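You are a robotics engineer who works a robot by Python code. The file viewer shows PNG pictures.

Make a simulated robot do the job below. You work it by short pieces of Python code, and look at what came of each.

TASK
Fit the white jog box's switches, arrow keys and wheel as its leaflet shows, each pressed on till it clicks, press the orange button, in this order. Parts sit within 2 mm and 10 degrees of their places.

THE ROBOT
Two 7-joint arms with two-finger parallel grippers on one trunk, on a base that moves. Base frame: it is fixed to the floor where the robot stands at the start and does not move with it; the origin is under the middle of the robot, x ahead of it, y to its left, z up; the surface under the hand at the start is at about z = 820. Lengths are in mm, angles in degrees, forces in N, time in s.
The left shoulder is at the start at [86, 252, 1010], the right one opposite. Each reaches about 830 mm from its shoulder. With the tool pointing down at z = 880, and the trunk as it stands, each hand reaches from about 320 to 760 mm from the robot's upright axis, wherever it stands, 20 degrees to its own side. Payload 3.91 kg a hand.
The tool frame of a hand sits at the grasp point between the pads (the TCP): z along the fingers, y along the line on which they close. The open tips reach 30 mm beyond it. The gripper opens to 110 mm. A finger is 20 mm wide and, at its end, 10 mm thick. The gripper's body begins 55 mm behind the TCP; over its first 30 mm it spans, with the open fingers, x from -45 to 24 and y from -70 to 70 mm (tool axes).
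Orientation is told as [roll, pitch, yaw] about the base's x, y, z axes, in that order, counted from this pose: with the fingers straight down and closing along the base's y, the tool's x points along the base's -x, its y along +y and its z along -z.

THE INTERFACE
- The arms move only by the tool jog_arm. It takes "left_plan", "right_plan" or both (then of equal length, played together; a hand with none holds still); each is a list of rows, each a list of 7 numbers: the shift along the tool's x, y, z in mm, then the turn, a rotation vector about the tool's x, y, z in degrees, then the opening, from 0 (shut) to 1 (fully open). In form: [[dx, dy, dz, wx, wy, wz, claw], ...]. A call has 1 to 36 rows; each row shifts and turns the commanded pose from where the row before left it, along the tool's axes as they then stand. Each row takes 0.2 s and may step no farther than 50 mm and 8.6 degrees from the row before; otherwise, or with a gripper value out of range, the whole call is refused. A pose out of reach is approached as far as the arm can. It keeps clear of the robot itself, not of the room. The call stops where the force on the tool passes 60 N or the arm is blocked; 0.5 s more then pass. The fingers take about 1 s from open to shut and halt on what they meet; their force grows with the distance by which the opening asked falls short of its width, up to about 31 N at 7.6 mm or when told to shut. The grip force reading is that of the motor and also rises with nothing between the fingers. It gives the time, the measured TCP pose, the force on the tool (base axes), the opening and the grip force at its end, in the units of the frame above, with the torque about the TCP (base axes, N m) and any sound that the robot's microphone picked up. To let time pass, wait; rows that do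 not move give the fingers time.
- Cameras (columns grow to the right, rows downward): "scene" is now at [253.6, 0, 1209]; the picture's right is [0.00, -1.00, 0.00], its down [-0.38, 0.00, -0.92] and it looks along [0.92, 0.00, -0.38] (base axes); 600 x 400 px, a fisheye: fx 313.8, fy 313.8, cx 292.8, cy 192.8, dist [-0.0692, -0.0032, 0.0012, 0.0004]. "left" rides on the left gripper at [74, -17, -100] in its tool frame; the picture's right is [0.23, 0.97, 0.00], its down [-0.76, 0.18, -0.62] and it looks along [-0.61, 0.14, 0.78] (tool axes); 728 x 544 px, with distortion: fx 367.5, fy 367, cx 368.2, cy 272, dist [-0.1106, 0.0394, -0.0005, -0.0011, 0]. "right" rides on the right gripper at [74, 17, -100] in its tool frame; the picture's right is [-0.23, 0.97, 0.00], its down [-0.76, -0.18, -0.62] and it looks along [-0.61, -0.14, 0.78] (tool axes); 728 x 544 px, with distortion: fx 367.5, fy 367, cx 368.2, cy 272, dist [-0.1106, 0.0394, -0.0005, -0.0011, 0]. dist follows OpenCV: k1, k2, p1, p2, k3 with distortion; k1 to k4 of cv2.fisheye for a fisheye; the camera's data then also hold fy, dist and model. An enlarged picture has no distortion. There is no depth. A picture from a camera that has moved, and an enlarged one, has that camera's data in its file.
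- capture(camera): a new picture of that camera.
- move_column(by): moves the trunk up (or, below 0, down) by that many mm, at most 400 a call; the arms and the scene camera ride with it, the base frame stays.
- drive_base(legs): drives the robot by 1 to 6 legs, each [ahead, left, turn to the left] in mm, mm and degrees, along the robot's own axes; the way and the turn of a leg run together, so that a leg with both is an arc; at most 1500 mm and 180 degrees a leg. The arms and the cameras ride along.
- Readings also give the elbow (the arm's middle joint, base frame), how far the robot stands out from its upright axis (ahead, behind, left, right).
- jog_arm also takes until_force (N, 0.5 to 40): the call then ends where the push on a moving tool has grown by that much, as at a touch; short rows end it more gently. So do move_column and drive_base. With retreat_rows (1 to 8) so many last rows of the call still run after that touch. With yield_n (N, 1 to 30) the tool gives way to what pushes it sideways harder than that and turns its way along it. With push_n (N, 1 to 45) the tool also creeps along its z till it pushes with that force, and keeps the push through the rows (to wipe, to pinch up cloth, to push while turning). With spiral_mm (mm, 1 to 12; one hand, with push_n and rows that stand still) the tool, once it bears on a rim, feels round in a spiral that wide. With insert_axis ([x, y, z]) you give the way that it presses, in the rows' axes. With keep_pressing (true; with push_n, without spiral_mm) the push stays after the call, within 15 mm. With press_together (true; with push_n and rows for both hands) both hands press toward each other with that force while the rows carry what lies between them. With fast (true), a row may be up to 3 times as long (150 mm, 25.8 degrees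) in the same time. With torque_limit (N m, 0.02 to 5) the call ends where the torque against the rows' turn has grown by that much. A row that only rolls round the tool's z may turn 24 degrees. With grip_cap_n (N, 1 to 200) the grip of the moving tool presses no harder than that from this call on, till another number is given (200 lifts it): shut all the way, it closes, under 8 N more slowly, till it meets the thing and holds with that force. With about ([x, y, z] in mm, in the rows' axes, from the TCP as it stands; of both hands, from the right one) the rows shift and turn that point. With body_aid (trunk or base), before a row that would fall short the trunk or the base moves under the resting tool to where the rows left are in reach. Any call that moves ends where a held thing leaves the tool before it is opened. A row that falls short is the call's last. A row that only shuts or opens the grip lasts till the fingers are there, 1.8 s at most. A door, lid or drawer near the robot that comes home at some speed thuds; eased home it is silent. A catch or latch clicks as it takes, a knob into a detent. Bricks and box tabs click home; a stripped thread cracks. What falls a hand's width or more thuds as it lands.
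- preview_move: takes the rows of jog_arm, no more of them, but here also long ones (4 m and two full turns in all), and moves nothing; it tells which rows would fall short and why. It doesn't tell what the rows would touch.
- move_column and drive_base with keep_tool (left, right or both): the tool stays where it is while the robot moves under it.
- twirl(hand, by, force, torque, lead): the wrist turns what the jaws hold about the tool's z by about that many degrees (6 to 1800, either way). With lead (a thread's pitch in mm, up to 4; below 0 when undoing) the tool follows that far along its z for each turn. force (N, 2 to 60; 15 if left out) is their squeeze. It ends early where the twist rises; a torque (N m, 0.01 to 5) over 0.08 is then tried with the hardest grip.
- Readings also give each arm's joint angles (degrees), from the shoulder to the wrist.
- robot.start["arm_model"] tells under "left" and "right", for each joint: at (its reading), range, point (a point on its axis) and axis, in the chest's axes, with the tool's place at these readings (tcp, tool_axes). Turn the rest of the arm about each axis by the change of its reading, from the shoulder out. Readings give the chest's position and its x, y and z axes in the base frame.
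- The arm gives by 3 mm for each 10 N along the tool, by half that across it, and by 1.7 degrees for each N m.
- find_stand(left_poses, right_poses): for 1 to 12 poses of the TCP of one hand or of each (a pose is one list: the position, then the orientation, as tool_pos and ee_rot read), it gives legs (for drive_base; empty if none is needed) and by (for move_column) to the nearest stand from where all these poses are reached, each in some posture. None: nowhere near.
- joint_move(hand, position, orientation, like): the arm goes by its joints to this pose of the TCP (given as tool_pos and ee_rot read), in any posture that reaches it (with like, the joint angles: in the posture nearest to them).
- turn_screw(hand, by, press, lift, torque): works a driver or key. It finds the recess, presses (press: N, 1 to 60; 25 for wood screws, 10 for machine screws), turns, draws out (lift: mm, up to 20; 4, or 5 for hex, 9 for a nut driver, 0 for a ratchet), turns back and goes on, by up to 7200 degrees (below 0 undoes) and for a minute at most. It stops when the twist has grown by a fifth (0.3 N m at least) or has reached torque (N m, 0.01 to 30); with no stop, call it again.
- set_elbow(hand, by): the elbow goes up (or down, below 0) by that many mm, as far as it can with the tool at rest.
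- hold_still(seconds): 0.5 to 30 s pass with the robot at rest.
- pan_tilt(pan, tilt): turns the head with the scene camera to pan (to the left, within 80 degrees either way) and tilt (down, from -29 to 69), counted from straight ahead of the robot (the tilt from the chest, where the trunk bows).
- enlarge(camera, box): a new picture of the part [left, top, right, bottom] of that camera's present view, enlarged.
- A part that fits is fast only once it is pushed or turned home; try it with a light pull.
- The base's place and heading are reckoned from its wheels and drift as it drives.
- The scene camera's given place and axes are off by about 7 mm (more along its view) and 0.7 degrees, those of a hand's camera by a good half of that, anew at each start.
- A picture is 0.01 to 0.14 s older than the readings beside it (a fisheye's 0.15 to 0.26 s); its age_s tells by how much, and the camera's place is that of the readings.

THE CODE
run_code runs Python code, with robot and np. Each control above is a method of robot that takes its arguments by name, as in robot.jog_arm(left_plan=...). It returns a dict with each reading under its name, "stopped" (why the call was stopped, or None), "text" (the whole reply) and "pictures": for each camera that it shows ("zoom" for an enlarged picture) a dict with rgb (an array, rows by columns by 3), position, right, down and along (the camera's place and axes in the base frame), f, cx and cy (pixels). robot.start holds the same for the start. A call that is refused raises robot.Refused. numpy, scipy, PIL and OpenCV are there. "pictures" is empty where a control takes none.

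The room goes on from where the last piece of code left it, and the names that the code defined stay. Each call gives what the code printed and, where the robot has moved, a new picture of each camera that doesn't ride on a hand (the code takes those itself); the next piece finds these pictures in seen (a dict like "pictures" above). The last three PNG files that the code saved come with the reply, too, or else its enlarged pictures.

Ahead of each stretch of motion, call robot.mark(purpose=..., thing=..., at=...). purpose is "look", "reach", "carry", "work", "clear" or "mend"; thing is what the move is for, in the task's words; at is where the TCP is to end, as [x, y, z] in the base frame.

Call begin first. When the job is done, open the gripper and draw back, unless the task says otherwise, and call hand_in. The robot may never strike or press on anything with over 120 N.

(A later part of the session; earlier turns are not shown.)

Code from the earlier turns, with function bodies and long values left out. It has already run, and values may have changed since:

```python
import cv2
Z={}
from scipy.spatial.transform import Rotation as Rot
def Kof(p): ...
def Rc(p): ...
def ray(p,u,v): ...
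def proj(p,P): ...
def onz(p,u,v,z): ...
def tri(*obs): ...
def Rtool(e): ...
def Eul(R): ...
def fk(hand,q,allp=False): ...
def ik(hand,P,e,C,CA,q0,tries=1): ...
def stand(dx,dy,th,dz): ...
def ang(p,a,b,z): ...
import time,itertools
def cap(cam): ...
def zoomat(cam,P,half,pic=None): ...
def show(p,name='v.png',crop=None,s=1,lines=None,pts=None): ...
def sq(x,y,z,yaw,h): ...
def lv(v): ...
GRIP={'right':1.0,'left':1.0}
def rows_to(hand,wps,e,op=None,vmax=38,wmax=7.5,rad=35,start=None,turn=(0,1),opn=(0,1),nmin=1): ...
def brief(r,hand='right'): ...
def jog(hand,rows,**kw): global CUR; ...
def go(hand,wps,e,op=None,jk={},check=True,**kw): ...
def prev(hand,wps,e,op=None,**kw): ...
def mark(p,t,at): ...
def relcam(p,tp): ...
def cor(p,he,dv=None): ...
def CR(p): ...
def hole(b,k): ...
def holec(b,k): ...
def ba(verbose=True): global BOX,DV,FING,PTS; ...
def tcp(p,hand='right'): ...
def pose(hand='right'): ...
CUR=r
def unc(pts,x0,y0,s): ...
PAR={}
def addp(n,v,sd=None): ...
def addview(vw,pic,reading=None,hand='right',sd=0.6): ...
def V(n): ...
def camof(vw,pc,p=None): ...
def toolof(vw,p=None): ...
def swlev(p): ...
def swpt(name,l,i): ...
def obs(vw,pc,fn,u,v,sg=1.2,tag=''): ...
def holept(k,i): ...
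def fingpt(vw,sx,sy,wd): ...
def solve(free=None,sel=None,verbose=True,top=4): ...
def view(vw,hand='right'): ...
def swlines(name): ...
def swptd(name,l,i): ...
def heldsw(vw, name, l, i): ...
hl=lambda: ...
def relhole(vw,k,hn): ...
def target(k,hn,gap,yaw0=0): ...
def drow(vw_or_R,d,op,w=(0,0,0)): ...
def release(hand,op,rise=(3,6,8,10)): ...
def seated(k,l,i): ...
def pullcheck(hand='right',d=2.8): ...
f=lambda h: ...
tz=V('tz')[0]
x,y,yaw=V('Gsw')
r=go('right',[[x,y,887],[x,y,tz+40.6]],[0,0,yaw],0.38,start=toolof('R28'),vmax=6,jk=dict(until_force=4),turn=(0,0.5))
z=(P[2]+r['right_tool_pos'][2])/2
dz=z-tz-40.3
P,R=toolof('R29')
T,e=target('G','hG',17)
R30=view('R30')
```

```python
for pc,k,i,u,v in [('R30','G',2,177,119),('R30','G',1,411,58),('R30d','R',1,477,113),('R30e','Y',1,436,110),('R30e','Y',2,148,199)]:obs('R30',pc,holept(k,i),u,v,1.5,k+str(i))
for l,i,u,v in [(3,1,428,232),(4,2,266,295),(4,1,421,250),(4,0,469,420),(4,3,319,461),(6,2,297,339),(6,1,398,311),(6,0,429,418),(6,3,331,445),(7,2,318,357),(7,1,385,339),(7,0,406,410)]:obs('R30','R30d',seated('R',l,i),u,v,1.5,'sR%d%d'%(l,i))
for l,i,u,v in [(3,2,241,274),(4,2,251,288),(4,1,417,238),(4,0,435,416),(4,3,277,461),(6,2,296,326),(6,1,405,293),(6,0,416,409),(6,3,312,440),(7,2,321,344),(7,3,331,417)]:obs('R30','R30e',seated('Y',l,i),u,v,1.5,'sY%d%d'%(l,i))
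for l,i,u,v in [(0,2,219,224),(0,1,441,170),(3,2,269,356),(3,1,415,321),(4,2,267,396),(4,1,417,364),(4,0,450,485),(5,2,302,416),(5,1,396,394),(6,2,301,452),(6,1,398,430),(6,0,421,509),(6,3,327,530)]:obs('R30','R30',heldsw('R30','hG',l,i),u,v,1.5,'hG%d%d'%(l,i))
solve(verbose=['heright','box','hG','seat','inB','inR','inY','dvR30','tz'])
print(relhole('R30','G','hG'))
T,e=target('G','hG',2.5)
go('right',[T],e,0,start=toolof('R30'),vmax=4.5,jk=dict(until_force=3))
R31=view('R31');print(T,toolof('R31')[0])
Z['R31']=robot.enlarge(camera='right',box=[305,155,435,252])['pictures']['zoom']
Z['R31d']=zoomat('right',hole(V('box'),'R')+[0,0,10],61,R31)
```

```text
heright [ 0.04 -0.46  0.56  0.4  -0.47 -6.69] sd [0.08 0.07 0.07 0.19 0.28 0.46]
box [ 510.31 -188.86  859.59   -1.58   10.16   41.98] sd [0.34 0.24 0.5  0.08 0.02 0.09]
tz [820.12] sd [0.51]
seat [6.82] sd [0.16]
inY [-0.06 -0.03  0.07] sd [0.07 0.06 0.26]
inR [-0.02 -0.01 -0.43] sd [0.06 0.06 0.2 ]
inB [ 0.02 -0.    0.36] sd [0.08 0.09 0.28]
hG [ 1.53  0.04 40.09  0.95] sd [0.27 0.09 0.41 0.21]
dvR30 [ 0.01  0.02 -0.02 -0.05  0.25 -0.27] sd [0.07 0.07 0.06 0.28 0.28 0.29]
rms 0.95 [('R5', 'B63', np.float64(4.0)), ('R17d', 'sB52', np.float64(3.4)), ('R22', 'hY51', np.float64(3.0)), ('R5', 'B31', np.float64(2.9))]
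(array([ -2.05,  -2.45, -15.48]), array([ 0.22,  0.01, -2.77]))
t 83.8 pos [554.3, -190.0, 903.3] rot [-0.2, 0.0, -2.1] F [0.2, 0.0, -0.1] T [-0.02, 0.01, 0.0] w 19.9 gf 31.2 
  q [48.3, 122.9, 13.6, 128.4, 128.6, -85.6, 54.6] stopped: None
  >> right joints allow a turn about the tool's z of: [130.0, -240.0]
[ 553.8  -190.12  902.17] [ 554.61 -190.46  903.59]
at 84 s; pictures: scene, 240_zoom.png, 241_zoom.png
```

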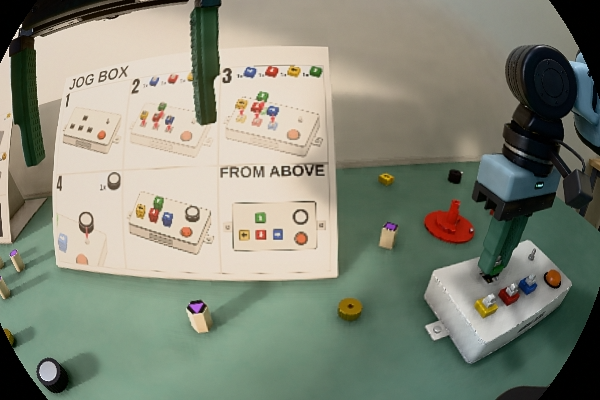

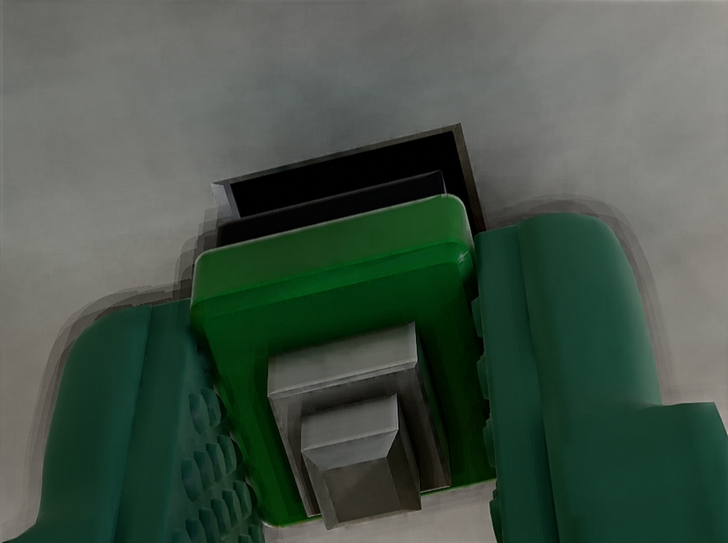

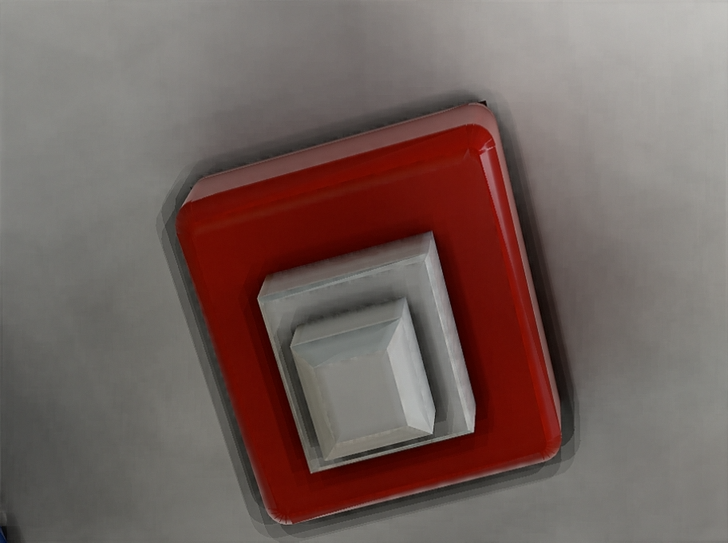

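```python
for pc,k,i,u,v in [('R31','G',2,211,183),('R31','G',1,461,122),('R31d','R',1,486,101)]:obs('R31',pc,holept(k,i),u,v,1.5,k+str(i))
for l,i,u,v in [(3,1,432,231),(4,2,257,298),(4,1,425,252),(4,0,474,431),(4,3,311,473),(6,2,290,346),(6,1,400,318),(6,0,432,433),(6,3,328,460),(7,2,313,366),(7,1,386,349),(7,0,407,424)]:obs('R31','R31d',seated('R',l,i),u,v,1.5,'sR%d%d'%(l,i))
solve(['dvR31'],lambda o:o[0]=='R31')
d,e=relhole('R31','G','hG');print(d,e)
mark('work','green switch',target('G','hG',-7)[0])
c=np.array([d[0]*0.7,d[1],0])
if np.linalg.norm(c)<1.9:
    jog('right',[drow('R31',c*0.7+[0,0,-1],0),drow('R31',c*0.3+[0,0,-1.4],0),drow('R31',[0,0,d[2]+2.0],0)],until_force=5)
    jog('right',[[0,0,0,0,0,0,0]]*3,push_n=25,spiral_mm=2)
    print(pose()[0])
    Z['R32']=robot.enlarge(camera='right',box=[305,155,435,252])['pictures']['zoom']
    Z['S32']=zoomat('scene',hole(V('box'),'G')+[0,0,10],25)
```

```text
dvR31 [-0.04 -0.   -0.02 -0.34  0.38 -0.53] sd [0.07 0.07 0.07 0.17 0.18 0.3 ]
rms 0.88 [('R31d', 'sR63', np.float64(1.7)), ('R31d', 'sR41', np.float64(1.6)), ('R31d', 'sR72', np.float64(1.1)), ('R31d', 'sR31', np.float64(0.9))]
[-0.72  0.7  -3.68] [-0.27  0.07 -2.29]
t 84.8 pos [553.9, -191.4, 900.8] rot [-0.2, -0.1, -2.1] F [0.2, -0.4, 0.6] T [0.03, -0.03, 0.0] w 19.9 gf 30.7 
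  q [48.5, 122.6, 13.2, 128.9, 128.1, -85.4, 54.9] stopped: None
  >> right joints allow a turn about the tool's z of: [130.0, -240.0]
t 87.4 pos [553.1, -190.2, 892.4] rot [0.6, -0.5, -2.2] F [-2.0, 0.3, 2.8] T [-0.05, 0.03, 0.02] w 19.9 gf 31.4 
  q [48.7, 121.5, 12.4, 129.8, 127.1, -84.3, 55.4] stopped: stopped in row 3 (right hand): it sank and bears again, or is held from two sides; the commanded pose is now the measured one
  >> left_mean force: [0.03, 0.04, 0.15]
  >> right_mean force: [0.03, 0.91, 6.79]
  >> right joints allow a turn about the tool's z of: [130.0, -240.0]
  >> the right tool went since the first touch: [0.0, 0.0, -0.8]
  >> heard: snap
  >> stopped in row 3 (right hand): it sank and bears again, or is held from two sides; the commanded pose is now the measured one
[ 555.04 -189.84  893.14]
at 87 s; pictures: scene, 246_zoom.png, 248_zoom.png
```

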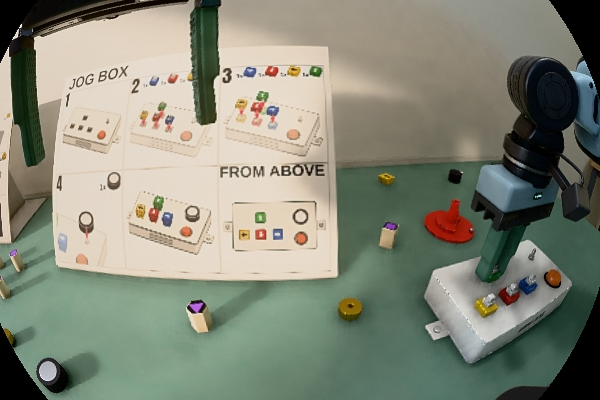

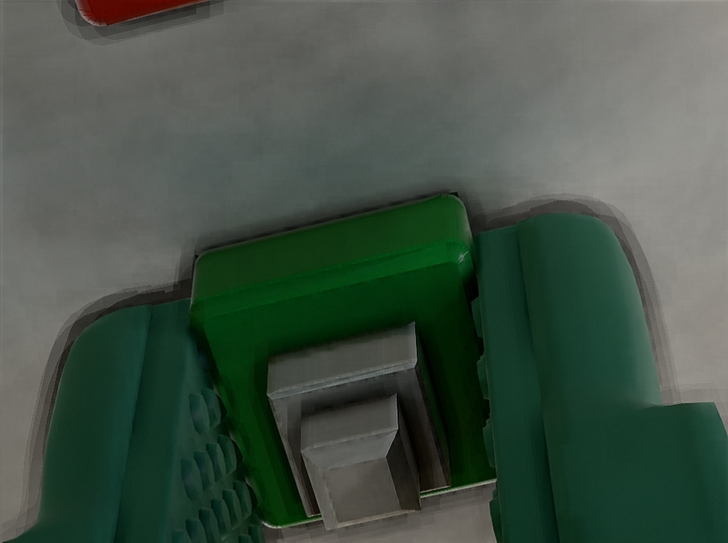

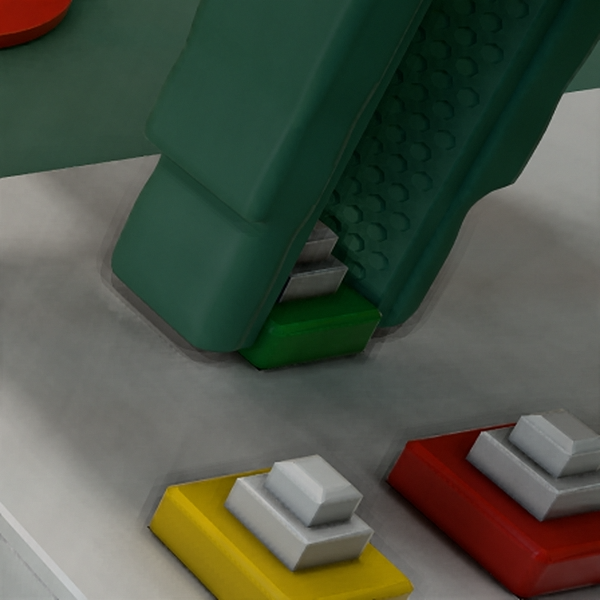

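```python
fz=pullcheck(d=1.9);print(pose()[0])
addp('ar',[8,1,5.5,2.3,-8]);addp('kh',[11])
def arrowv(p):
    a,b,h,s,t=p['ar'];return {'tip':(a,0),'hl':(b,h),'hr':(b,-h),'il':(b,s),'ir':(b,-s),'tl':(t,s),'tr':(t,-s)}
def rot2(v,yaw):
    c,s=np.cos(np.radians(yaw)),np.sin(np.radians(yaw));return np.array([c*v[0]-s*v[1],s*v[0]+c*v[1]])
def keypt(name,n):
    def f(p):
        x,y,yaw=p[name];return np.r_[np.array([x,y])+rot2(arrowv(p)[n],yaw),p['tz'][0]+p['kh'][0]]
    return f
PAR['ar'][2]=np.array([5,5,5,5,5.])
def arfix(p):pass
_av=arrowv
def arrowv(p):
    a,b,h,s,t=p['ar'];return {'tip':(a,0),'hl':(b,h),'hr':(b,-h),'il':(b,s),'ir':(b,-s),'tl':(-a,s),'tr':(-a,-s)}
addp('Gk',[725,-478,77]);addp('Bk',[755,-564,-5]);addp('Rk',[718,-395,120])
for vw,pc,nm,sg,pts in [('R28','R28g','Gk',1.2,dict(tip=(419,263),hl=(290,215),hr=(396,368),il=(325,264),ir=(365,322),tl=(248,293),tr=(290,352))),
 ('R28','R28b','Bk',1.2,dict(tip=(386,366),hl=(380,295),il=(351,305),tl=(293,248),hr=(285,329),ir=(312,318),tr=(256,262))),
 ('R28','R28r','Rk',1.2,dict(tl=(293,122),tr=(362,158),ir=(388,37),hr=(443,65))),
 ('R2','R2keys','Gk',1.2,dict(tip=(444,419),hl=(419,402),hr=(425,430),tl=(399,406),tr=(400,417))),
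 ('R2','R2keys','Bk',1.2,dict(tip=(243,492),hl=(254,480),hr=(219,476),tl=(237,462),tr=(223,460))),
 ('R2','f110a','Rk',1.2,dict(hl=(202,233),il=(217,249),tl=(189,269),tr=(212,288)))]:
    for n,(u,v) in pts.items():obs(vw,pc,keypt(nm,n),u,v,sg,nm+n)
solve(verbose=['heright','box','tz','ar','kh','Gk','Bk','Rk','dvR28'])
def keylines(name,h):
    x,y,yaw=V(name);return [sq(x,y,V('tz')[0]+z,yaw,h) for z in(0,V('kh')[0])]
show(camof('R28','R28g'),'a.png',lines=keylines('Gk',12));show(camof('R28','R28b'),'b.png',lines=keylines('Bk',12))
```

```text
t 88.2 pos [553.1, -190.2, 892.4] rot [0.6, -0.5, -2.2] F [-2.7, 1.1, -2.1] T [-0.03, -0.02, -0.02] w 19.9 gf 31.8 
  q [48.8, 121.5, 12.4, 129.8, 127.1, -84.4, 55.4] stopped: None
  >> left_mean force: [0.34, -0.36, -0.15]
  >> right_mean force: [-2.69, 0.69, -2.52]
  >> right joints allow a turn about the tool's z of: [130.0, -240.0]
[ 554.97 -189.81  893.08]
heright [ 0.04 -0.52  0.6   0.54 -0.46 -6.75] sd [0.07 0.06 0.06 0.18 0.27 0.46]
box [ 510.22 -188.87  859.73   -1.64   10.15   41.95] sd [0.33 0.23 0.49 0.07 0.02 0.08]
tz [820.14] sd [0.51]
dvR28 [-0.01 -0.03 -0.05  0.14  0.23  0.46] sd [0.07 0.08 0.07 0.61 0.5  0.44]
ar [ 7.92  0.07  6.73  2.62 -8.  ] sd [0.06 0.06 0.06 0.03 5.  ]
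kh [12.6] sd [0.91]
Gk [ 724.21 -476.25   76.16] sd [0.7  0.75 0.35]
Bk [ 754.21 -562.32  -12.49] sd [0.84 1.05 0.48]
Rk [ 717.19 -393.9   123.58] sd [0.64 0.52 0.45]
rms 0.94 [('R5', 'B63', np.float64(4.0)), ('R17d', 'sB52', np.float64(3.4)), ('R22', 'hY51', np.float64(3.0)), ('R5', 'B31', np.float64(2.9))]
at 88 s; pictures: scene, a.png, b.png
```

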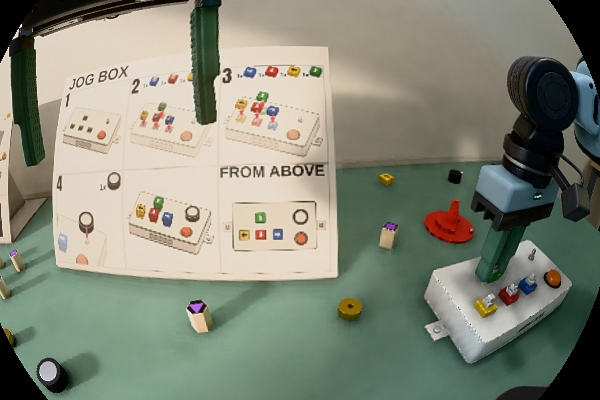

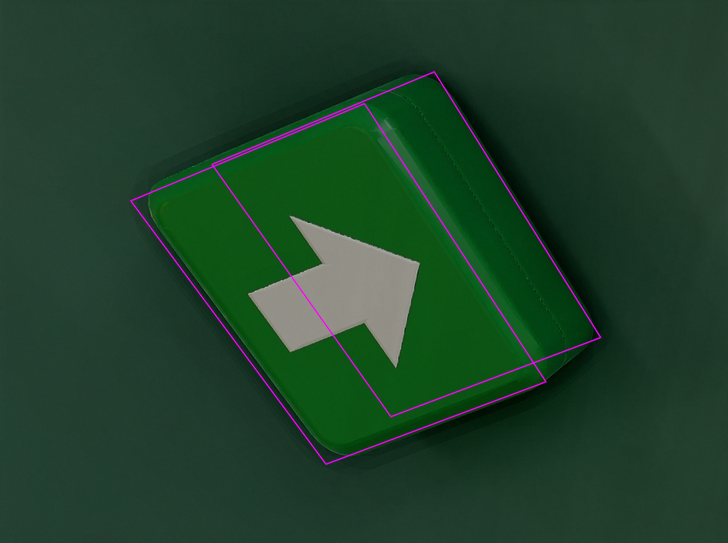

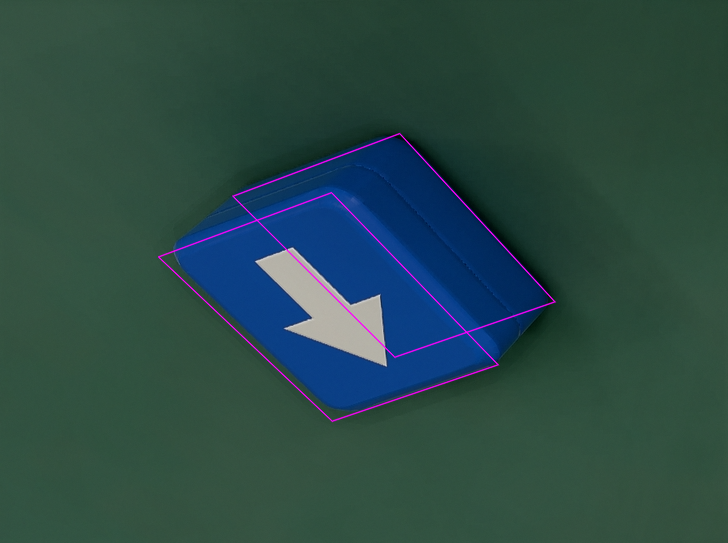

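```python
p=camof('R28','R28full');print('back edge',onz(p,625,292,tz),onz(p,726,253,tz),'wall foot',onz(p,650,292,tz),onz(p,726,266,tz))
print('ykey corner',onz(p,694,153,tz),onz(p,712,176,tz))
P,R=pose()
for nm,(x,y),yaws in [('B',V('Bk')[:2],(77.5,-12.5)),('R',V('Rk')[:2],(-56.4,)),('G',V('Gk')[:2],(76.2,)),('Y',(902,-229),(-67.4,22.6))]:
    for yw in yaws:
        print(nm,yw,end=' ');prev('right',[P+[0,0,60],[x-20,y+10,955],[x,y,900],[x,y,853]],[0,0,yw],0,start=(P,R),vmax=45)
```

```text
back edge [ 980.61 -289.48  820.31] [ 981.91 -221.65  820.31] wall foot [ 991.45 -272.63  820.31] [ 995.31 -221.38  820.31]
ykey corner [ 890.57 -238.92  820.31] [ 911.82 -230.03  820.31]
B 77.5 15 rows right hand would fall short: row 12 (row 12: the arm is stretched; short by 13.0 mm and 2.0 degrees; another posture of the arm reaches the last pose; with body_aid the robot looks for a place from which the rows are in reach)
B -12.5 15 rows right hand would fall short: row 12 (row 12: the arm is stretched; short by 11.0 mm and 0.0 degrees; another posture of the arm reaches the last pose; with body_aid the robot looks for a place from which the rows are in reach)
R -56.4 11 rows every row is in reach
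G 76.2 13 rows every row is in reach
Y -67.4 13 rows right hand would fall short: row 10 (row 10: joint 2 at its end (1 is at the shoulder); short by 27.0 mm and 4.0 degrees; another posture of the arm reaches the last pose; with body_aid the robot looks for a place from which the rows are in reach)
Y 22.6 13 rows right hand would fall short: row 10 (row 10: joint 2 at its end (1 is at the shoulder); short by 27.0 mm and 2.0 degrees; another posture of the arm reaches the last pose; with body_aid the robot looks for a place from which the rows are in reach)
at 88 s; pictures: scene
```

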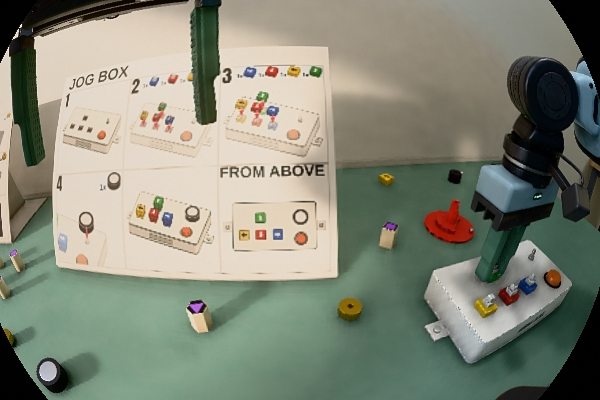

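```python
Cn=np.array(CUR['chest position']);CAn=np.array(CUR['chest axes']).T;B0=np.array(CUR['robot x, y, heading']);print(B0,Cn)
def stand2(dx,dy,th):
    Rz=Rot.from_euler('z',th,degrees=True).as_matrix();b=np.r_[B0[:2],0];return b+Rz@(Cn-b)+[dx,dy,0],Rz@CAn
KP=[[754,-562,890,0,0,77.5],[902,-229,890,0,0,-67.4],[511,-147,903,0,0,-1.6],[509,-231,903,0,0,-1.6],[511,-147,950,0,0,-1.6]]
res=[]
for s in itertools.product([0,20,40,60],[-40,-20,0,20,40],[-4,0,4,8]):
    c,ca=stand2(*s);ms=[];qs=[]
    for p in KP[:4]:
        q,e,m=ik('right',p[:3],p[3:],c,ca,[20,120,20,100,115,-88,20]);ms.append(round(m-e));qs.append((round(q[1]),round(q[3])))
    res.append((min(ms),s,ms,qs))
for x_ in sorted(res)[::-1][:10]:print(x_)
print([r_ for r_ in res if r_[1]==(0,0,0)])
print(robot.find_stand(right_poses=KP)['text'])
```

```text
[114.3  63.9  14.1] [202.6  88.2 922.2]
(4, (0, 0, 8), [6, 12, 4, 7], [(116, 11), (135, 35), (119, 140), (126, 137)])
(4, (0, -20, 8), [15, 11, 4, 6], [(112, 31), (136, 38), (118, 140), (124, 138)])
(4, (0, -40, 8), [15, 10, 4, 5], [(111, 41), (137, 39), (118, 140), (122, 139)])
(3, (40, 40, 0), [3, 8, 3, 7], [(121, 11), (139, 42), (118, 141), (125, 137)])
(3, (20, 20, 4), [5, 11, 3, 7], [(119, 11), (136, 39), (118, 141), (125, 137)])
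(3, (20, 0, 4), [15, 9, 3, 5], [(114, 30), (138, 41), (118, 141), (124, 139)])
(3, (20, -20, 4), [17, 8, 3, 4], [(113, 41), (139, 43), (118, 141), (122, 140)])
(3, (20, -40, 4), [18, 6, 3, 3], [(114, 49), (141, 44), (118, 141), (120, 141)])
(2, (60, 40, -4), [13, 6, 2, 5], [(119, 24), (141, 45), (117, 142), (123, 139)])
(2, (60, 0, -4), [18, 4, 2, 3], [(117, 47), (143, 49), (118, 142), (119, 141)])
[(-13, (0, 0, 0), [2, -13, 8, 10], [(127, 11), (147, 27), (118, 136), (120, 134)])]
legs: [[75.0, -375.0, 0.0]]
by: 200.0
at 88 s; pictures: scene
```

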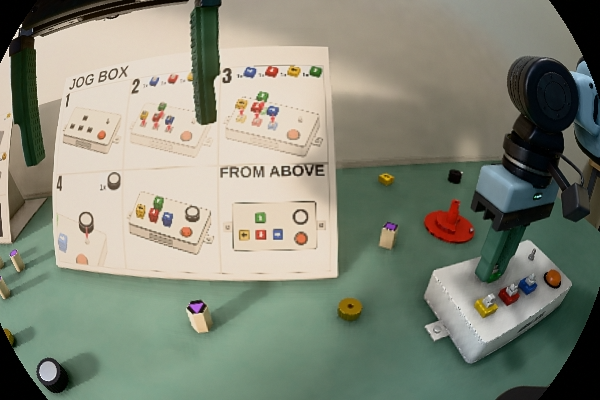

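```python
P,R=pose();mark('clear','green switch',P+[0,0,60])
jog('right',release('right',0.28,rise=(3,6,8,10,14,13,6)))
th=8;dw=np.array([2,-26.]);d=rot2(dw,-(B0[2]+th/2))
mark('reach','blue arrow key',[V('Bk')[0],V('Bk')[1],853])
r=robot.drive_base(legs=[[float(d[0]),float(d[1]),th]]);CUR=r;brief(r);print(r['robot x, y, heading'],r['chest position'],r['left_tool_pos'])
R33=cap('right');show(R33,'R.png')
Z['R33g']=zoomat('right',hole(V('box'),'G')+[0,0,10],61,R33);show(Z['R33g'],'a.png')
Z['R33s']=zoomat('right',V('shaft'),61,R33);show(Z['R33s'],'b.png')
```

```text
t 90.4 pos [553.8, -191.6, 954.1] rot [0.6, -0.4, -2.2] F [0.8, -0.9, -0.5] T [0.01, -0.01, -0.02] w 30.8 gf 0.0 
  q [50.2, 125.5, 17.7, 122.0, 134.4, -91.4, 51.6] stopped: None
  >> right joints allow a turn about the tool's z of: [130.0, -240.0]
t 91.6 pos [587.1, -155.4, 953.5] rot [0.5, -0.5, 5.8] F [0.0, -0.5, 0.2] T [0.02, 0.02, 0.0] w 30.8 gf 0.0 
  q [50.2, 125.5, 17.7, 122.0, 134.4, -91.4, 51.6] stopped: None
[115.4, 37.0, 22.0] [201.2, 73.6, 923.1] [554.5, 194.8, 1068.4]
at 92 s; pictures: scene, R.png, a.png, b.png
```

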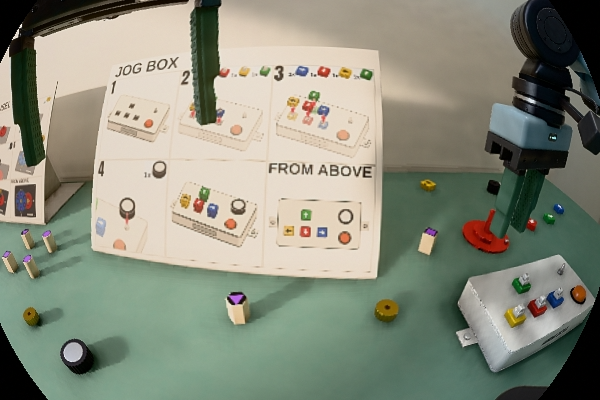

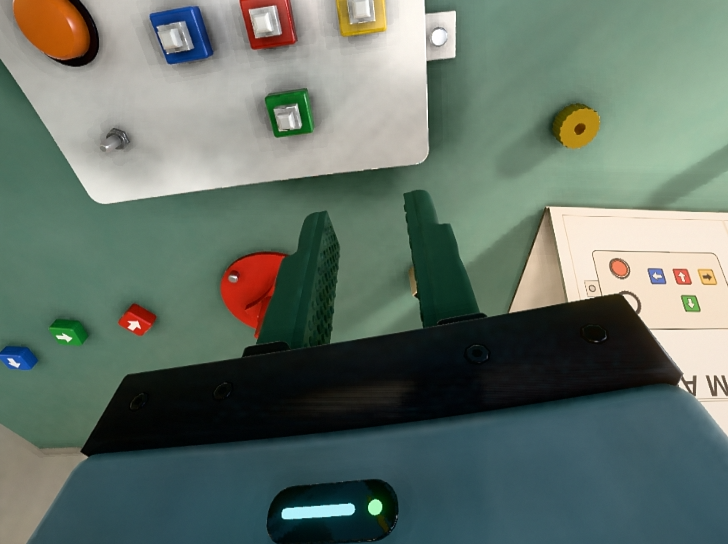

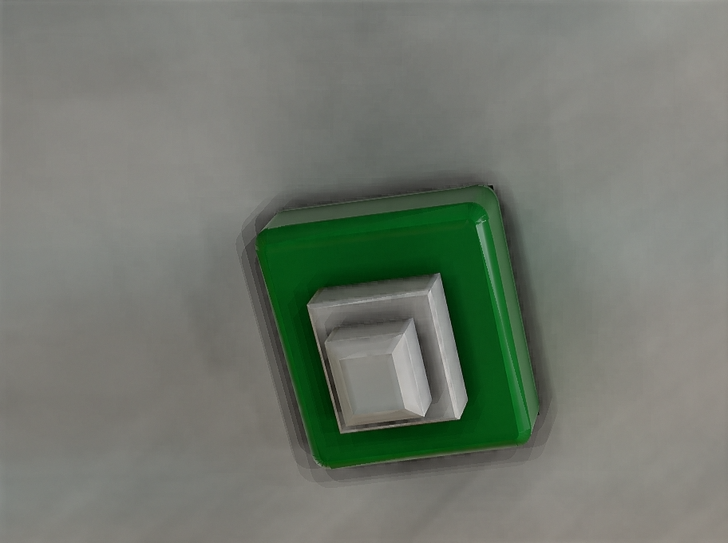

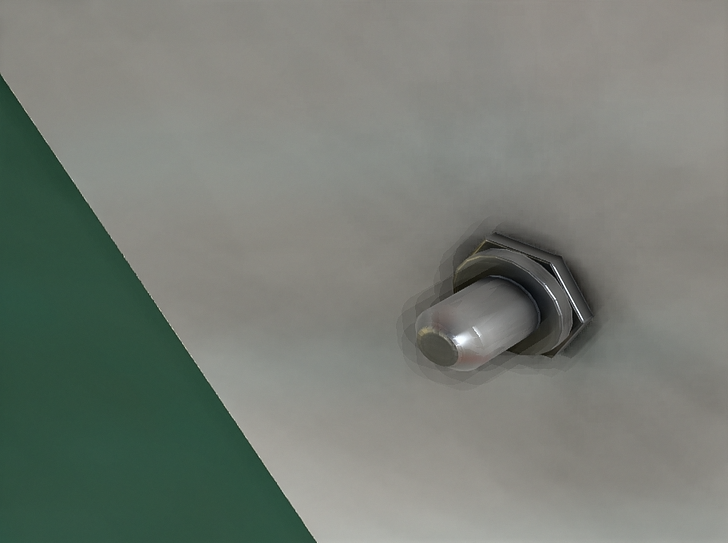

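```python
Z['R33b']=robot.enlarge(camera='right',box=[120,0,305,138])['pictures']['zoom']
Z['R33k']=robot.enlarge(camera='right',box=[0,275,165,398])['pictures']['zoom']
```

```text
at 92 s; pictures: 270_zoom.png, 271_zoom.png
```

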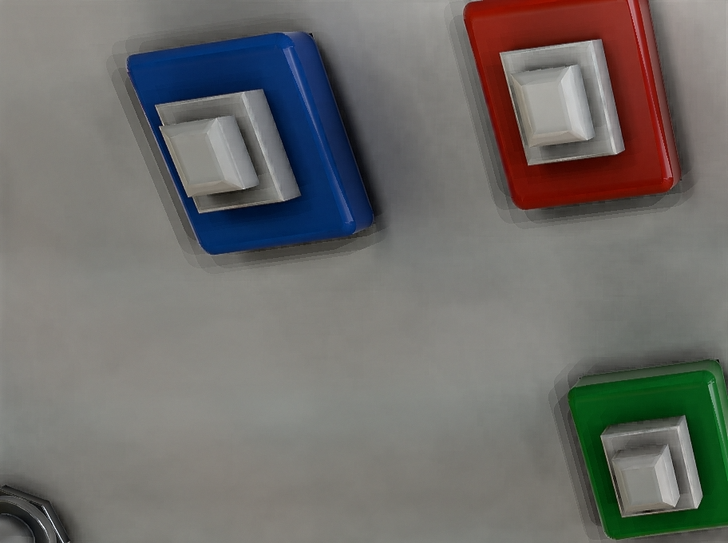

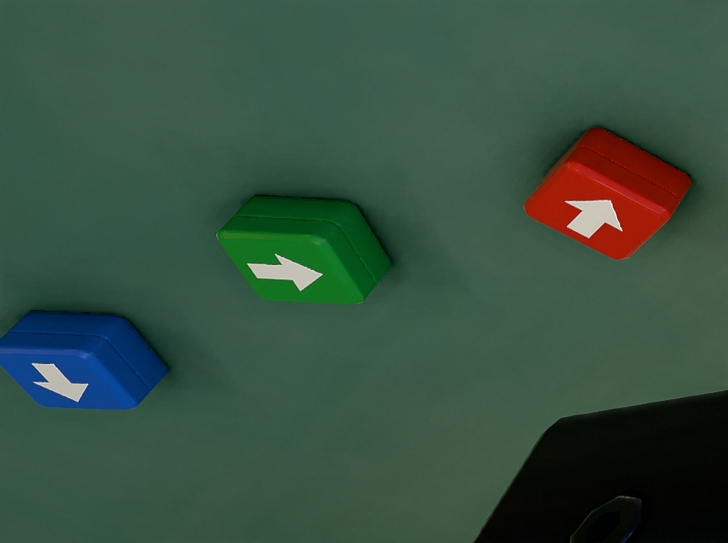

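```python
addview('R33',R33,CUR['right_tool_pos']);PAR['dvR33'][2]=np.array([0.08,0.08,0.6,5,5,0.6])
for l,i,u,v in [(3,1,440,272),(3,0,467,401),(4,2,306,305),(4,1,428,289),(4,0,456,419),(4,3,339,433),(5,1,413,317),(6,2,324,343),(6,1,401,333),(6,0,420,416),(7,2,341,360),(7,1,391,353)]:obs('R33','R33g',seated('G',l,i),u,v,1.5,'sG%d%d'%(l,i))
for k,l,i,u,v in [('B',4,2,155,105),('B',4,3,199,213),('B',3,1,262,89),('B',3,0,301,195),('B',4,0,285,201),('B',4,1,241,92),('R',4,2,500,52),('R',4,3,528,165),('R',4,0,615,154),('R',3,1,601,39)]:obs('R33','R33b',seated(k,l,i),u,v,1.5,'s%s%d%d'%(k,l,i))
obs('R33','R33s',lambda p:p['shaft'],437,349,2,'shaft');obs('R3','R3shaft',lambda p:p['shaft'],363,521,2,'shaft')
for nm,pts in [('Gk',dict(tip=(323,274),hl=(274,254),hr=(301,291),tl=(247,263),tr=(257,277))),('Bk',dict(tip=(78,402),hl=(88,384),hr=(33,382),tl=(53,364),tr=(32,363))),('Rk',dict(tip=(610,200),hl=(565,201),hr=(622,231),tl=(567,226),tr=(589,238)))]:
    for n,(u,v) in pts.items():obs('R33','R33k',keypt(nm,n),u,v,1.2,nm+n)
solve(verbose=['heright','box','tz','ar','kh','Gk','Bk','Rk','dvR33','shaft','inG'])
# drift: maps reported frame -> model frame
dv=V('dvR33');c=R33['position'];EPR=Rot.from_euler('z',dv[2],degrees=True).as_matrix();EPT=c+np.r_[dv[3:5],0]-EPR@c
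def ep(p):
    q=dict(p);q['position']=EPR@p['position']+EPT
    for k in('right','down','along'):q[k]=EPR@p[k]
    return q
def cap(cam): return ep(robot.capture(camera=cam)['pictures'][cam])
def enl(cam,box): return ep(robot.enlarge(camera=cam,box=box)['pictures']['zoom'])
def zoomat(cam,P,half,pic=None):
    pic=pic or cap(cam); u,v=proj(pic,P)[0]; H,W=pic['rgb'].shape[:2]
    hv=half*H/W if cam!='scene' else half
    u=np.clip(u,half,W-half);v=np.clip(v,hv,H-hv)
    return enl(cam,[int(round(x)) for x in(u-half,v-hv,u+half,v+hv)])
def view(vw,hand='right'):
    p=cap(hand);Z[vw+'full']=p;addview(vw,p,EPR@np.array(CUR[hand+'_tool_pos'])+EPT,hand);return p
def mark(p,t,at): robot.mark(purpose=p,thing=t,at=[float(x) for x in EPR.T@(np.array(at)-EPT)])
x,y,ky=V('Bk');tz=V('tz')[0];P,R=toolof('R33')
wp=[P+[10,-40,5],[x-40,y+90,935],[x,y,892]]
prev('right',wp+[[x,y,853]],[0,0,ky+90],0.42,start=(P,R),vmax=40,rad=60)
```

```text
heright [ 0.05 -0.52  0.6   0.55 -0.46 -6.68] sd [0.07 0.06 0.06 0.17 0.26 0.45]
box [ 510.21 -188.87  859.75   -1.64   10.15   41.93] sd [0.32 0.23 0.47 0.07 0.02 0.08]
tz [820.16] sd [0.5]
shaft [ 549.41 -290.13  875.38] sd [0.35 0.3  0.54]
inG [-0.03 -0.06 -0.29] sd [0.1  0.09 0.34]
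ar [ 7.94  0.06  6.75  2.63 -8.  ] sd [0.05 0.06 0.05 0.03 5.  ]
kh [12.09] sd [0.73]
Gk [ 724.37 -476.53   76.19] sd [0.67 0.67 0.33]
Bk [ 754.44 -562.77  -12.48] sd [0.8  0.89 0.44]
Rk [ 717.33 -394.04  123.61] sd [0.6  0.49 0.4 ]
dvR33 [-0.01 -0.01  0.11 -1.75  0.08 -0.9 ] sd [0.06 0.07 0.05 0.33 0.3  0.35]
rms 0.92 [('R5', 'B63', np.float64(4.0)), ('R17d', 'sB52', np.float64(3.4)), ('R22', 'hY51', np.float64(3.0)), ('R5', 'B31', np.float64(2.9))]
15 rows every row is in reach
at 92 s; pictures: scene
```

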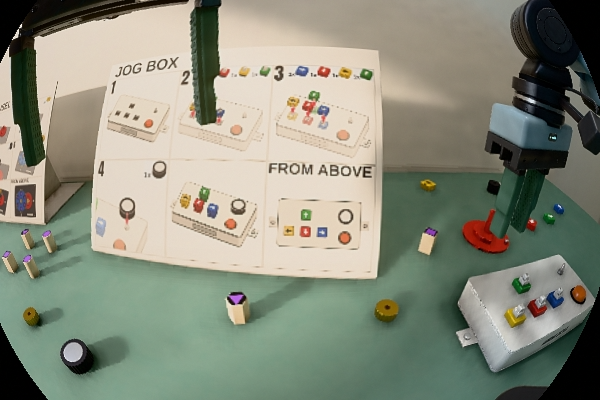

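```python
mark('reach','blue arrow key',[x,y,tz+33]);GRIP['right']=0.42
go('right',wp,[0,0,ky+90],0.42,start=(P,R),vmax=40,rad=60)
R34=view('R34');print(toolof('R34')[0],Eul(toolof('R34')[1]))
Z['R34']=zoomat('right',[x,y,830],61,R34)
def arrowline(P3,yaw):
    av=arrowv({'ar':V('ar')});return np.array([np.r_[P3[:2]+rot2(av[n],yaw),P3[2]] for n in('tip','hl','il','tl','tr','ir','hr','tip')])
show(camof('R34','R34'),'a.png',lines=[arrowline(np.r_[x,y,tz+V('kh')[0]],ky)]);show(R34,'R.png')
```

```text
t 94.9 pos [754.1, -564.1, 891.2] rot [-0.1, -0.3, 77.4] F [-0.5, 0.4, -0.4] T [0.03, -0.03, -0.01] w 45.9 gf 0.2 
  q [19.8, 112.6, 7.8, 35.8, 114.2, -98.6, -102.3] stopped: None
  >> right joints allow a turn about the tool's z of: [280.0, -70.0]
[ 753.11 -562.46  891.69] [-0.25 -0.24 77.46]
at 95 s; pictures: scene, a.png, R.png
```

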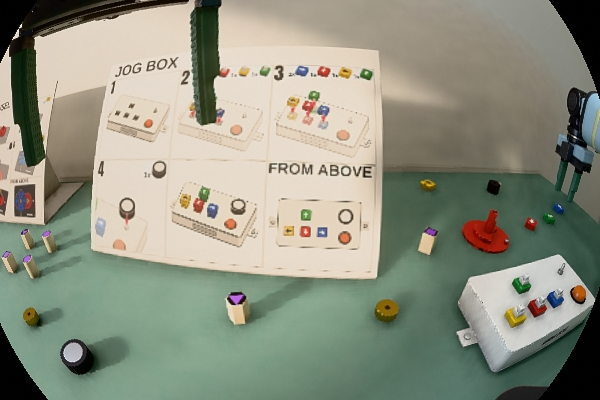

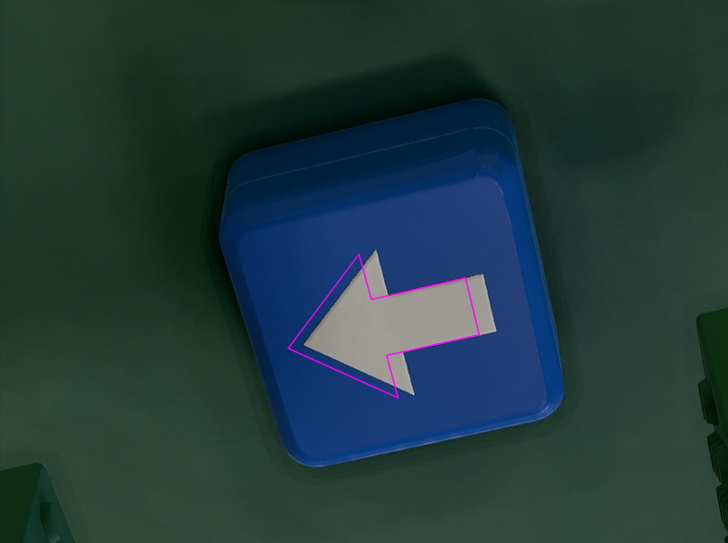

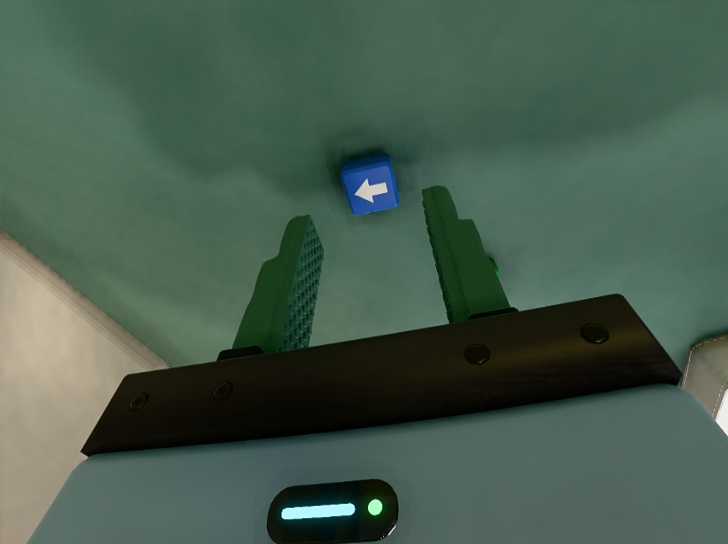

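```python
AN=('tip','hl','il','tl','tr','ir','hr')
def findarrow(p,pred,dark=False):
    im=p['rgb'].astype(float);g=cv2.GaussianBlur(im.max(2) if dark else im.min(2),(0,0),0.8)
    if dark:g=255-g
    c=pred.mean(0);rad=np.abs(pred-c).max()*1.25
    yy,xx=np.mgrid[:g.shape[0],:g.shape[1]];m=(xx-c[0])**2+(yy-c[1])**2<rad**2*0.8
    th,_=cv2.threshold(g[m].astype(np.uint8),0,255,cv2.THRESH_OTSU)
    n,lab,stt,cen=cv2.connectedComponentsWithStats((g>th).astype(np.uint8))
    A=cv2.contourArea(pred.astype(np.float32))
    j=min(range(1,n),key=lambda j:np.linalg.norm(cen[j]-c)/rad+abs(np.log(stt[j,4]/A)))
    big=cv2.resize(g,None,fx=3,fy=3,interpolation=cv2.INTER_LINEAR)>th
    big&=cv2.resize(cv2.dilate((lab==j).astype(np.uint8),np.ones((3,3))),None,fx=3,fy=3,interpolation=cv2.INTER_NEAREST)>0
    ct=max(cv2.findContours(big.astype(np.uint8),cv2.RETR_EXTERNAL,cv2.CHAIN_APPROX_NONE)[0],key=len)[::3,0]/3.-1/3
    M=cv2.moments(pred.astype(np.float32));q=pred+cen[j]-[M['m10']/M['m00'],M['m01']/M['m00']]
    for it in range(6):
        a=q;b=np.roll(q,-1,0);e=b-a;t=np.einsum('nkj,kj->nk',ct[:,None]-a,e)/(e*e).sum(1)
        D=np.linalg.norm(ct[:,None]-a-np.clip(t,0,1)[...,None]*e,axis=2);k=D.argmin(1);L=[]
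        for i in range(7):
            s=(k==i)&(t[:,i]>0.12)&(t[:,i]<0.88);vx,vy,x0,y0=cv2.fitLine(ct[s].astype(np.float32),cv2.DIST_HUBER,0,0.01,0.01).ravel();L.append(np.array([vy,-vx,vx*y0-vy*x0]))
        q=np.array([(lambda z:z[:2]/z[2])(np.cross(L[i-1],L[i])) for i in range(7)])
    return q,D.min(1).mean()
def addarrow(vw,pc,fnmaker,tag,dark=False,sg=1.0):
    pp={n:V(n) for n in PAR};pred=proj(camof(vw,pc),np.array([fnmaker(n)(pp) for n in AN]))
    q,e=findarrow(Z[pc],pred,dark);print(tag,'shift',(q-pred).mean(0),'err',round(e,2))
    for n,(u,v) in zip(AN,q):obs(vw,pc,fnmaker(n),u,v,sg,tag+n)
    return q
print(addarrow('R34','R34',lambda n:keypt('Bk',n),'Bk'))
solve(['Bk','dvR34'],lambda o:o[6].startswith('Bk'))
x,y,ky=V('Bk')
r=go('right',[[x,y,878],[x,y,tz+33.3]],[0,0,ky+90],0.42,start=toolof('R34'),vmax=6,jk=dict(until_force=4),turn=(0,0.5))
P,R=pose();z=(P[2]+r['right_tool_pos'][2])/2;print(P,z)
if r['stopped'] is None and abs(z-tz-33.3)<2.2:jog('right',[[0,0,0,0,0,0,0]])
R35=view('R35');print(toolof('R35')[0],Eul(toolof('R35')[1]))
Z['R35']=enl('right',[310,165,432,256])
```

```text
Bk shift [16.87 -3.52] err 0.11
[[303.12 344.44]
 [414.19 395.07]
 [402.85 351.72]
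 [496.16 331.13]
 [482.7  273.56]
 [387.85 295.14]
 [375.78 248.73]]
Bk [ 754.44 -562.77  -12.6 ] sd [0.04 0.06 0.25]
dvR34 [-0.02 -0.04 -0.02  1.41 -1.16 -0.96] sd [0.07 0.08 0.08 0.28 0.31 0.51]
rms 0.68 [('R2keys', 'Bkhr', np.float64(1.6)), ('R28b', 'Bkir', np.float64(1.2)), ('R2keys', 'Bktl', np.float64(1.1)), ('R34', 'Bkhr', np.float64(1.1))]
t 97.0 pos [755.0, -563.0, 854.7] rot [0.2, -0.2, 77.4] F [-0.4, 0.2, -0.2] T [0.01, -0.01, -0.03] w 45.9 gf 0.0 
  q [22.7, 108.8, 6.1, 41.3, 111.3, -95.5, -99.4] stopped: None
  >> right joints allow a turn about the tool's z of: [280.0, -70.0]
[ 752.92 -563.25  855.25] 854.9746972506473
t 97.8 pos [754.9, -563.0, 854.5] rot [0.1, -0.2, 77.4] F [-0.7, 0.0, 0.2] T [-0.01, 0.0, -0.02] w 24.4 gf 30.8 
  q [22.8, 108.8, 6.1, 41.3, 111.2, -95.5, -99.4] stopped: None
  >> left_mean force: [-0.31, 0.01, -0.3]
  >> right_mean force: [-0.33, 0.24, 0.13]
  >> right joints allow a turn about the tool's z of: [280.0, -70.0]
[ 753.4  -562.87  854.77] [ 0.28 -0.09 77.51]
at 98 s; pictures: scene, 282_zoom.png
```

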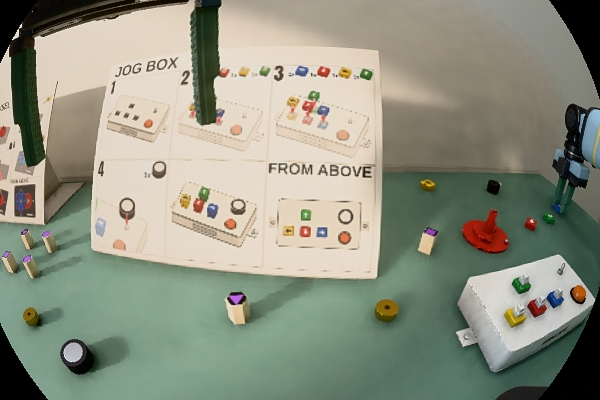

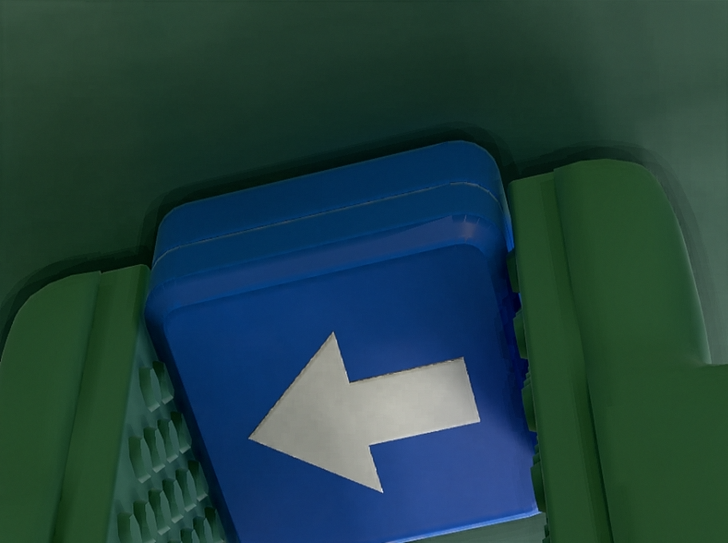

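```python
def heldkey(vw,name,n):
    def f(p):
        hx,hy,ht,dy=p[name];P,R=toolof(vw,p);a=rot2(arrowv(p)[n],dy)
        return P+R@np.array([hx-a[0],hy+a[1],ht])
    return f
KDIR={'B':-90,'R':180,'Y':90,'G':0}
def fitheld(vw,k,dark=False):
    addp('hk'+k,[0,0,toolof(vw)[0][2]-V('tz')[0]-V('kh')[0],KDIR[k]],[3,0.3,0.7,1.5])
    addarrow(vw,vw,lambda n:heldkey(vw,'hk'+k,n),'hk'+k,dark)
    solve(['hk'+k],lambda o:o[0]==vw)
def post(k):
    c=hole(V('box'),k);d=V('in'+k);return c+[d[0],d[1],V('sw')[7]-V('seat')[0]]
def kbot(k):h=V('hk'+k);return np.array([h[0],h[1],h[2]+V('kh')[0]])
def ktarget(k,gap):
    e=[0,0,V('box')[3]+V('in'+k)[2]+KDIR[k]-V('hk'+k)[3]];return post(k)+[0,0,gap]-Rtool(e)@kbot(k),e
def relpost(vw,k):
    P,R=toolof(vw);return post(k)-(P+R@kbot(k)),Eul(R)-ktarget(k,0)[1]
fitheld('R35','B')
P,R=toolof('R35');T,e=ktarget('B',14);print(T,e)
wp=[P+[0,0,65],[600,-360,960],T+[0,0,35],T]
prev('right',wp+[T-[0,0,25]],e,0,start=(P,R),vmax=38)
```

```text
hkB shift [ 0.26 14.75] err 0.15
hkB [ -0.39  -0.09  21.23 -89.35] sd [0.31 0.07 0.49 0.26]
rms 0.89 [('R35', 'hkBhr', np.float64(1.2)), ('R35', 'hkBtl', np.float64(1.1)), ('R35', 'hkBhl', np.float64(1.1)), ('R35', 'hkBtr', np.float64(0.8))]
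[ 508.64 -230.7   927.96] [0, 0, np.float64(-1.9116617944549148)]
17 rows every row is in reach
at 98 s; pictures: scene
```

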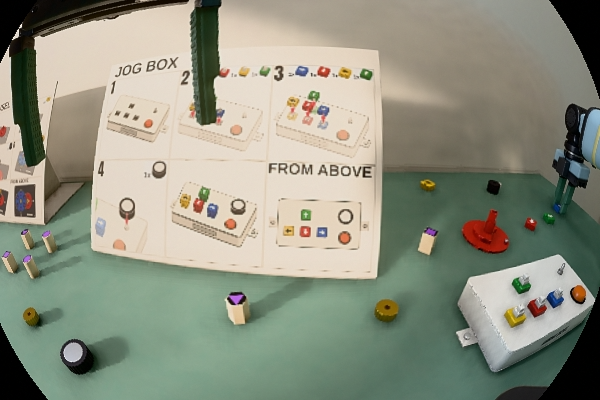

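```python
mark('carry','blue arrow key',ktarget('B',-6)[0])
go('right',wp,e,0,start=(P,R),vmax=38)
R36=view('R36');print(T,toolof('R36')[0],Eul(toolof('R36')[1]))
Z['R36']=enl('right',[310,165,432,256])
Z['R36r']=zoomat('right',post('R')-[0,0,8],61,R36)
Z['R36g']=zoomat('right',post('G')-[0,0,8],61,R36)
```

```text
t 101.5 pos [509.4, -230.0, 926.2] rot [-0.2, -0.1, -2.1] F [0.6, 0.4, -0.5] T [0.04, 0.02, -0.01] w 24.4 gf 31.1 
  q [84.9, 130.5, -14.1, 135.7, 135.5, -92.8, 49.5] stopped: None
  >> right joints allow a turn about the tool's z of: [130.0, -240.0]
[ 508.64 -230.7   927.96] [ 508.14 -229.98  926.14] [-0.16 -0.02 -2.  ]
at 102 s; pictures: scene, 288_zoom.png, 289_zoom.png, 290_zoom.png
```

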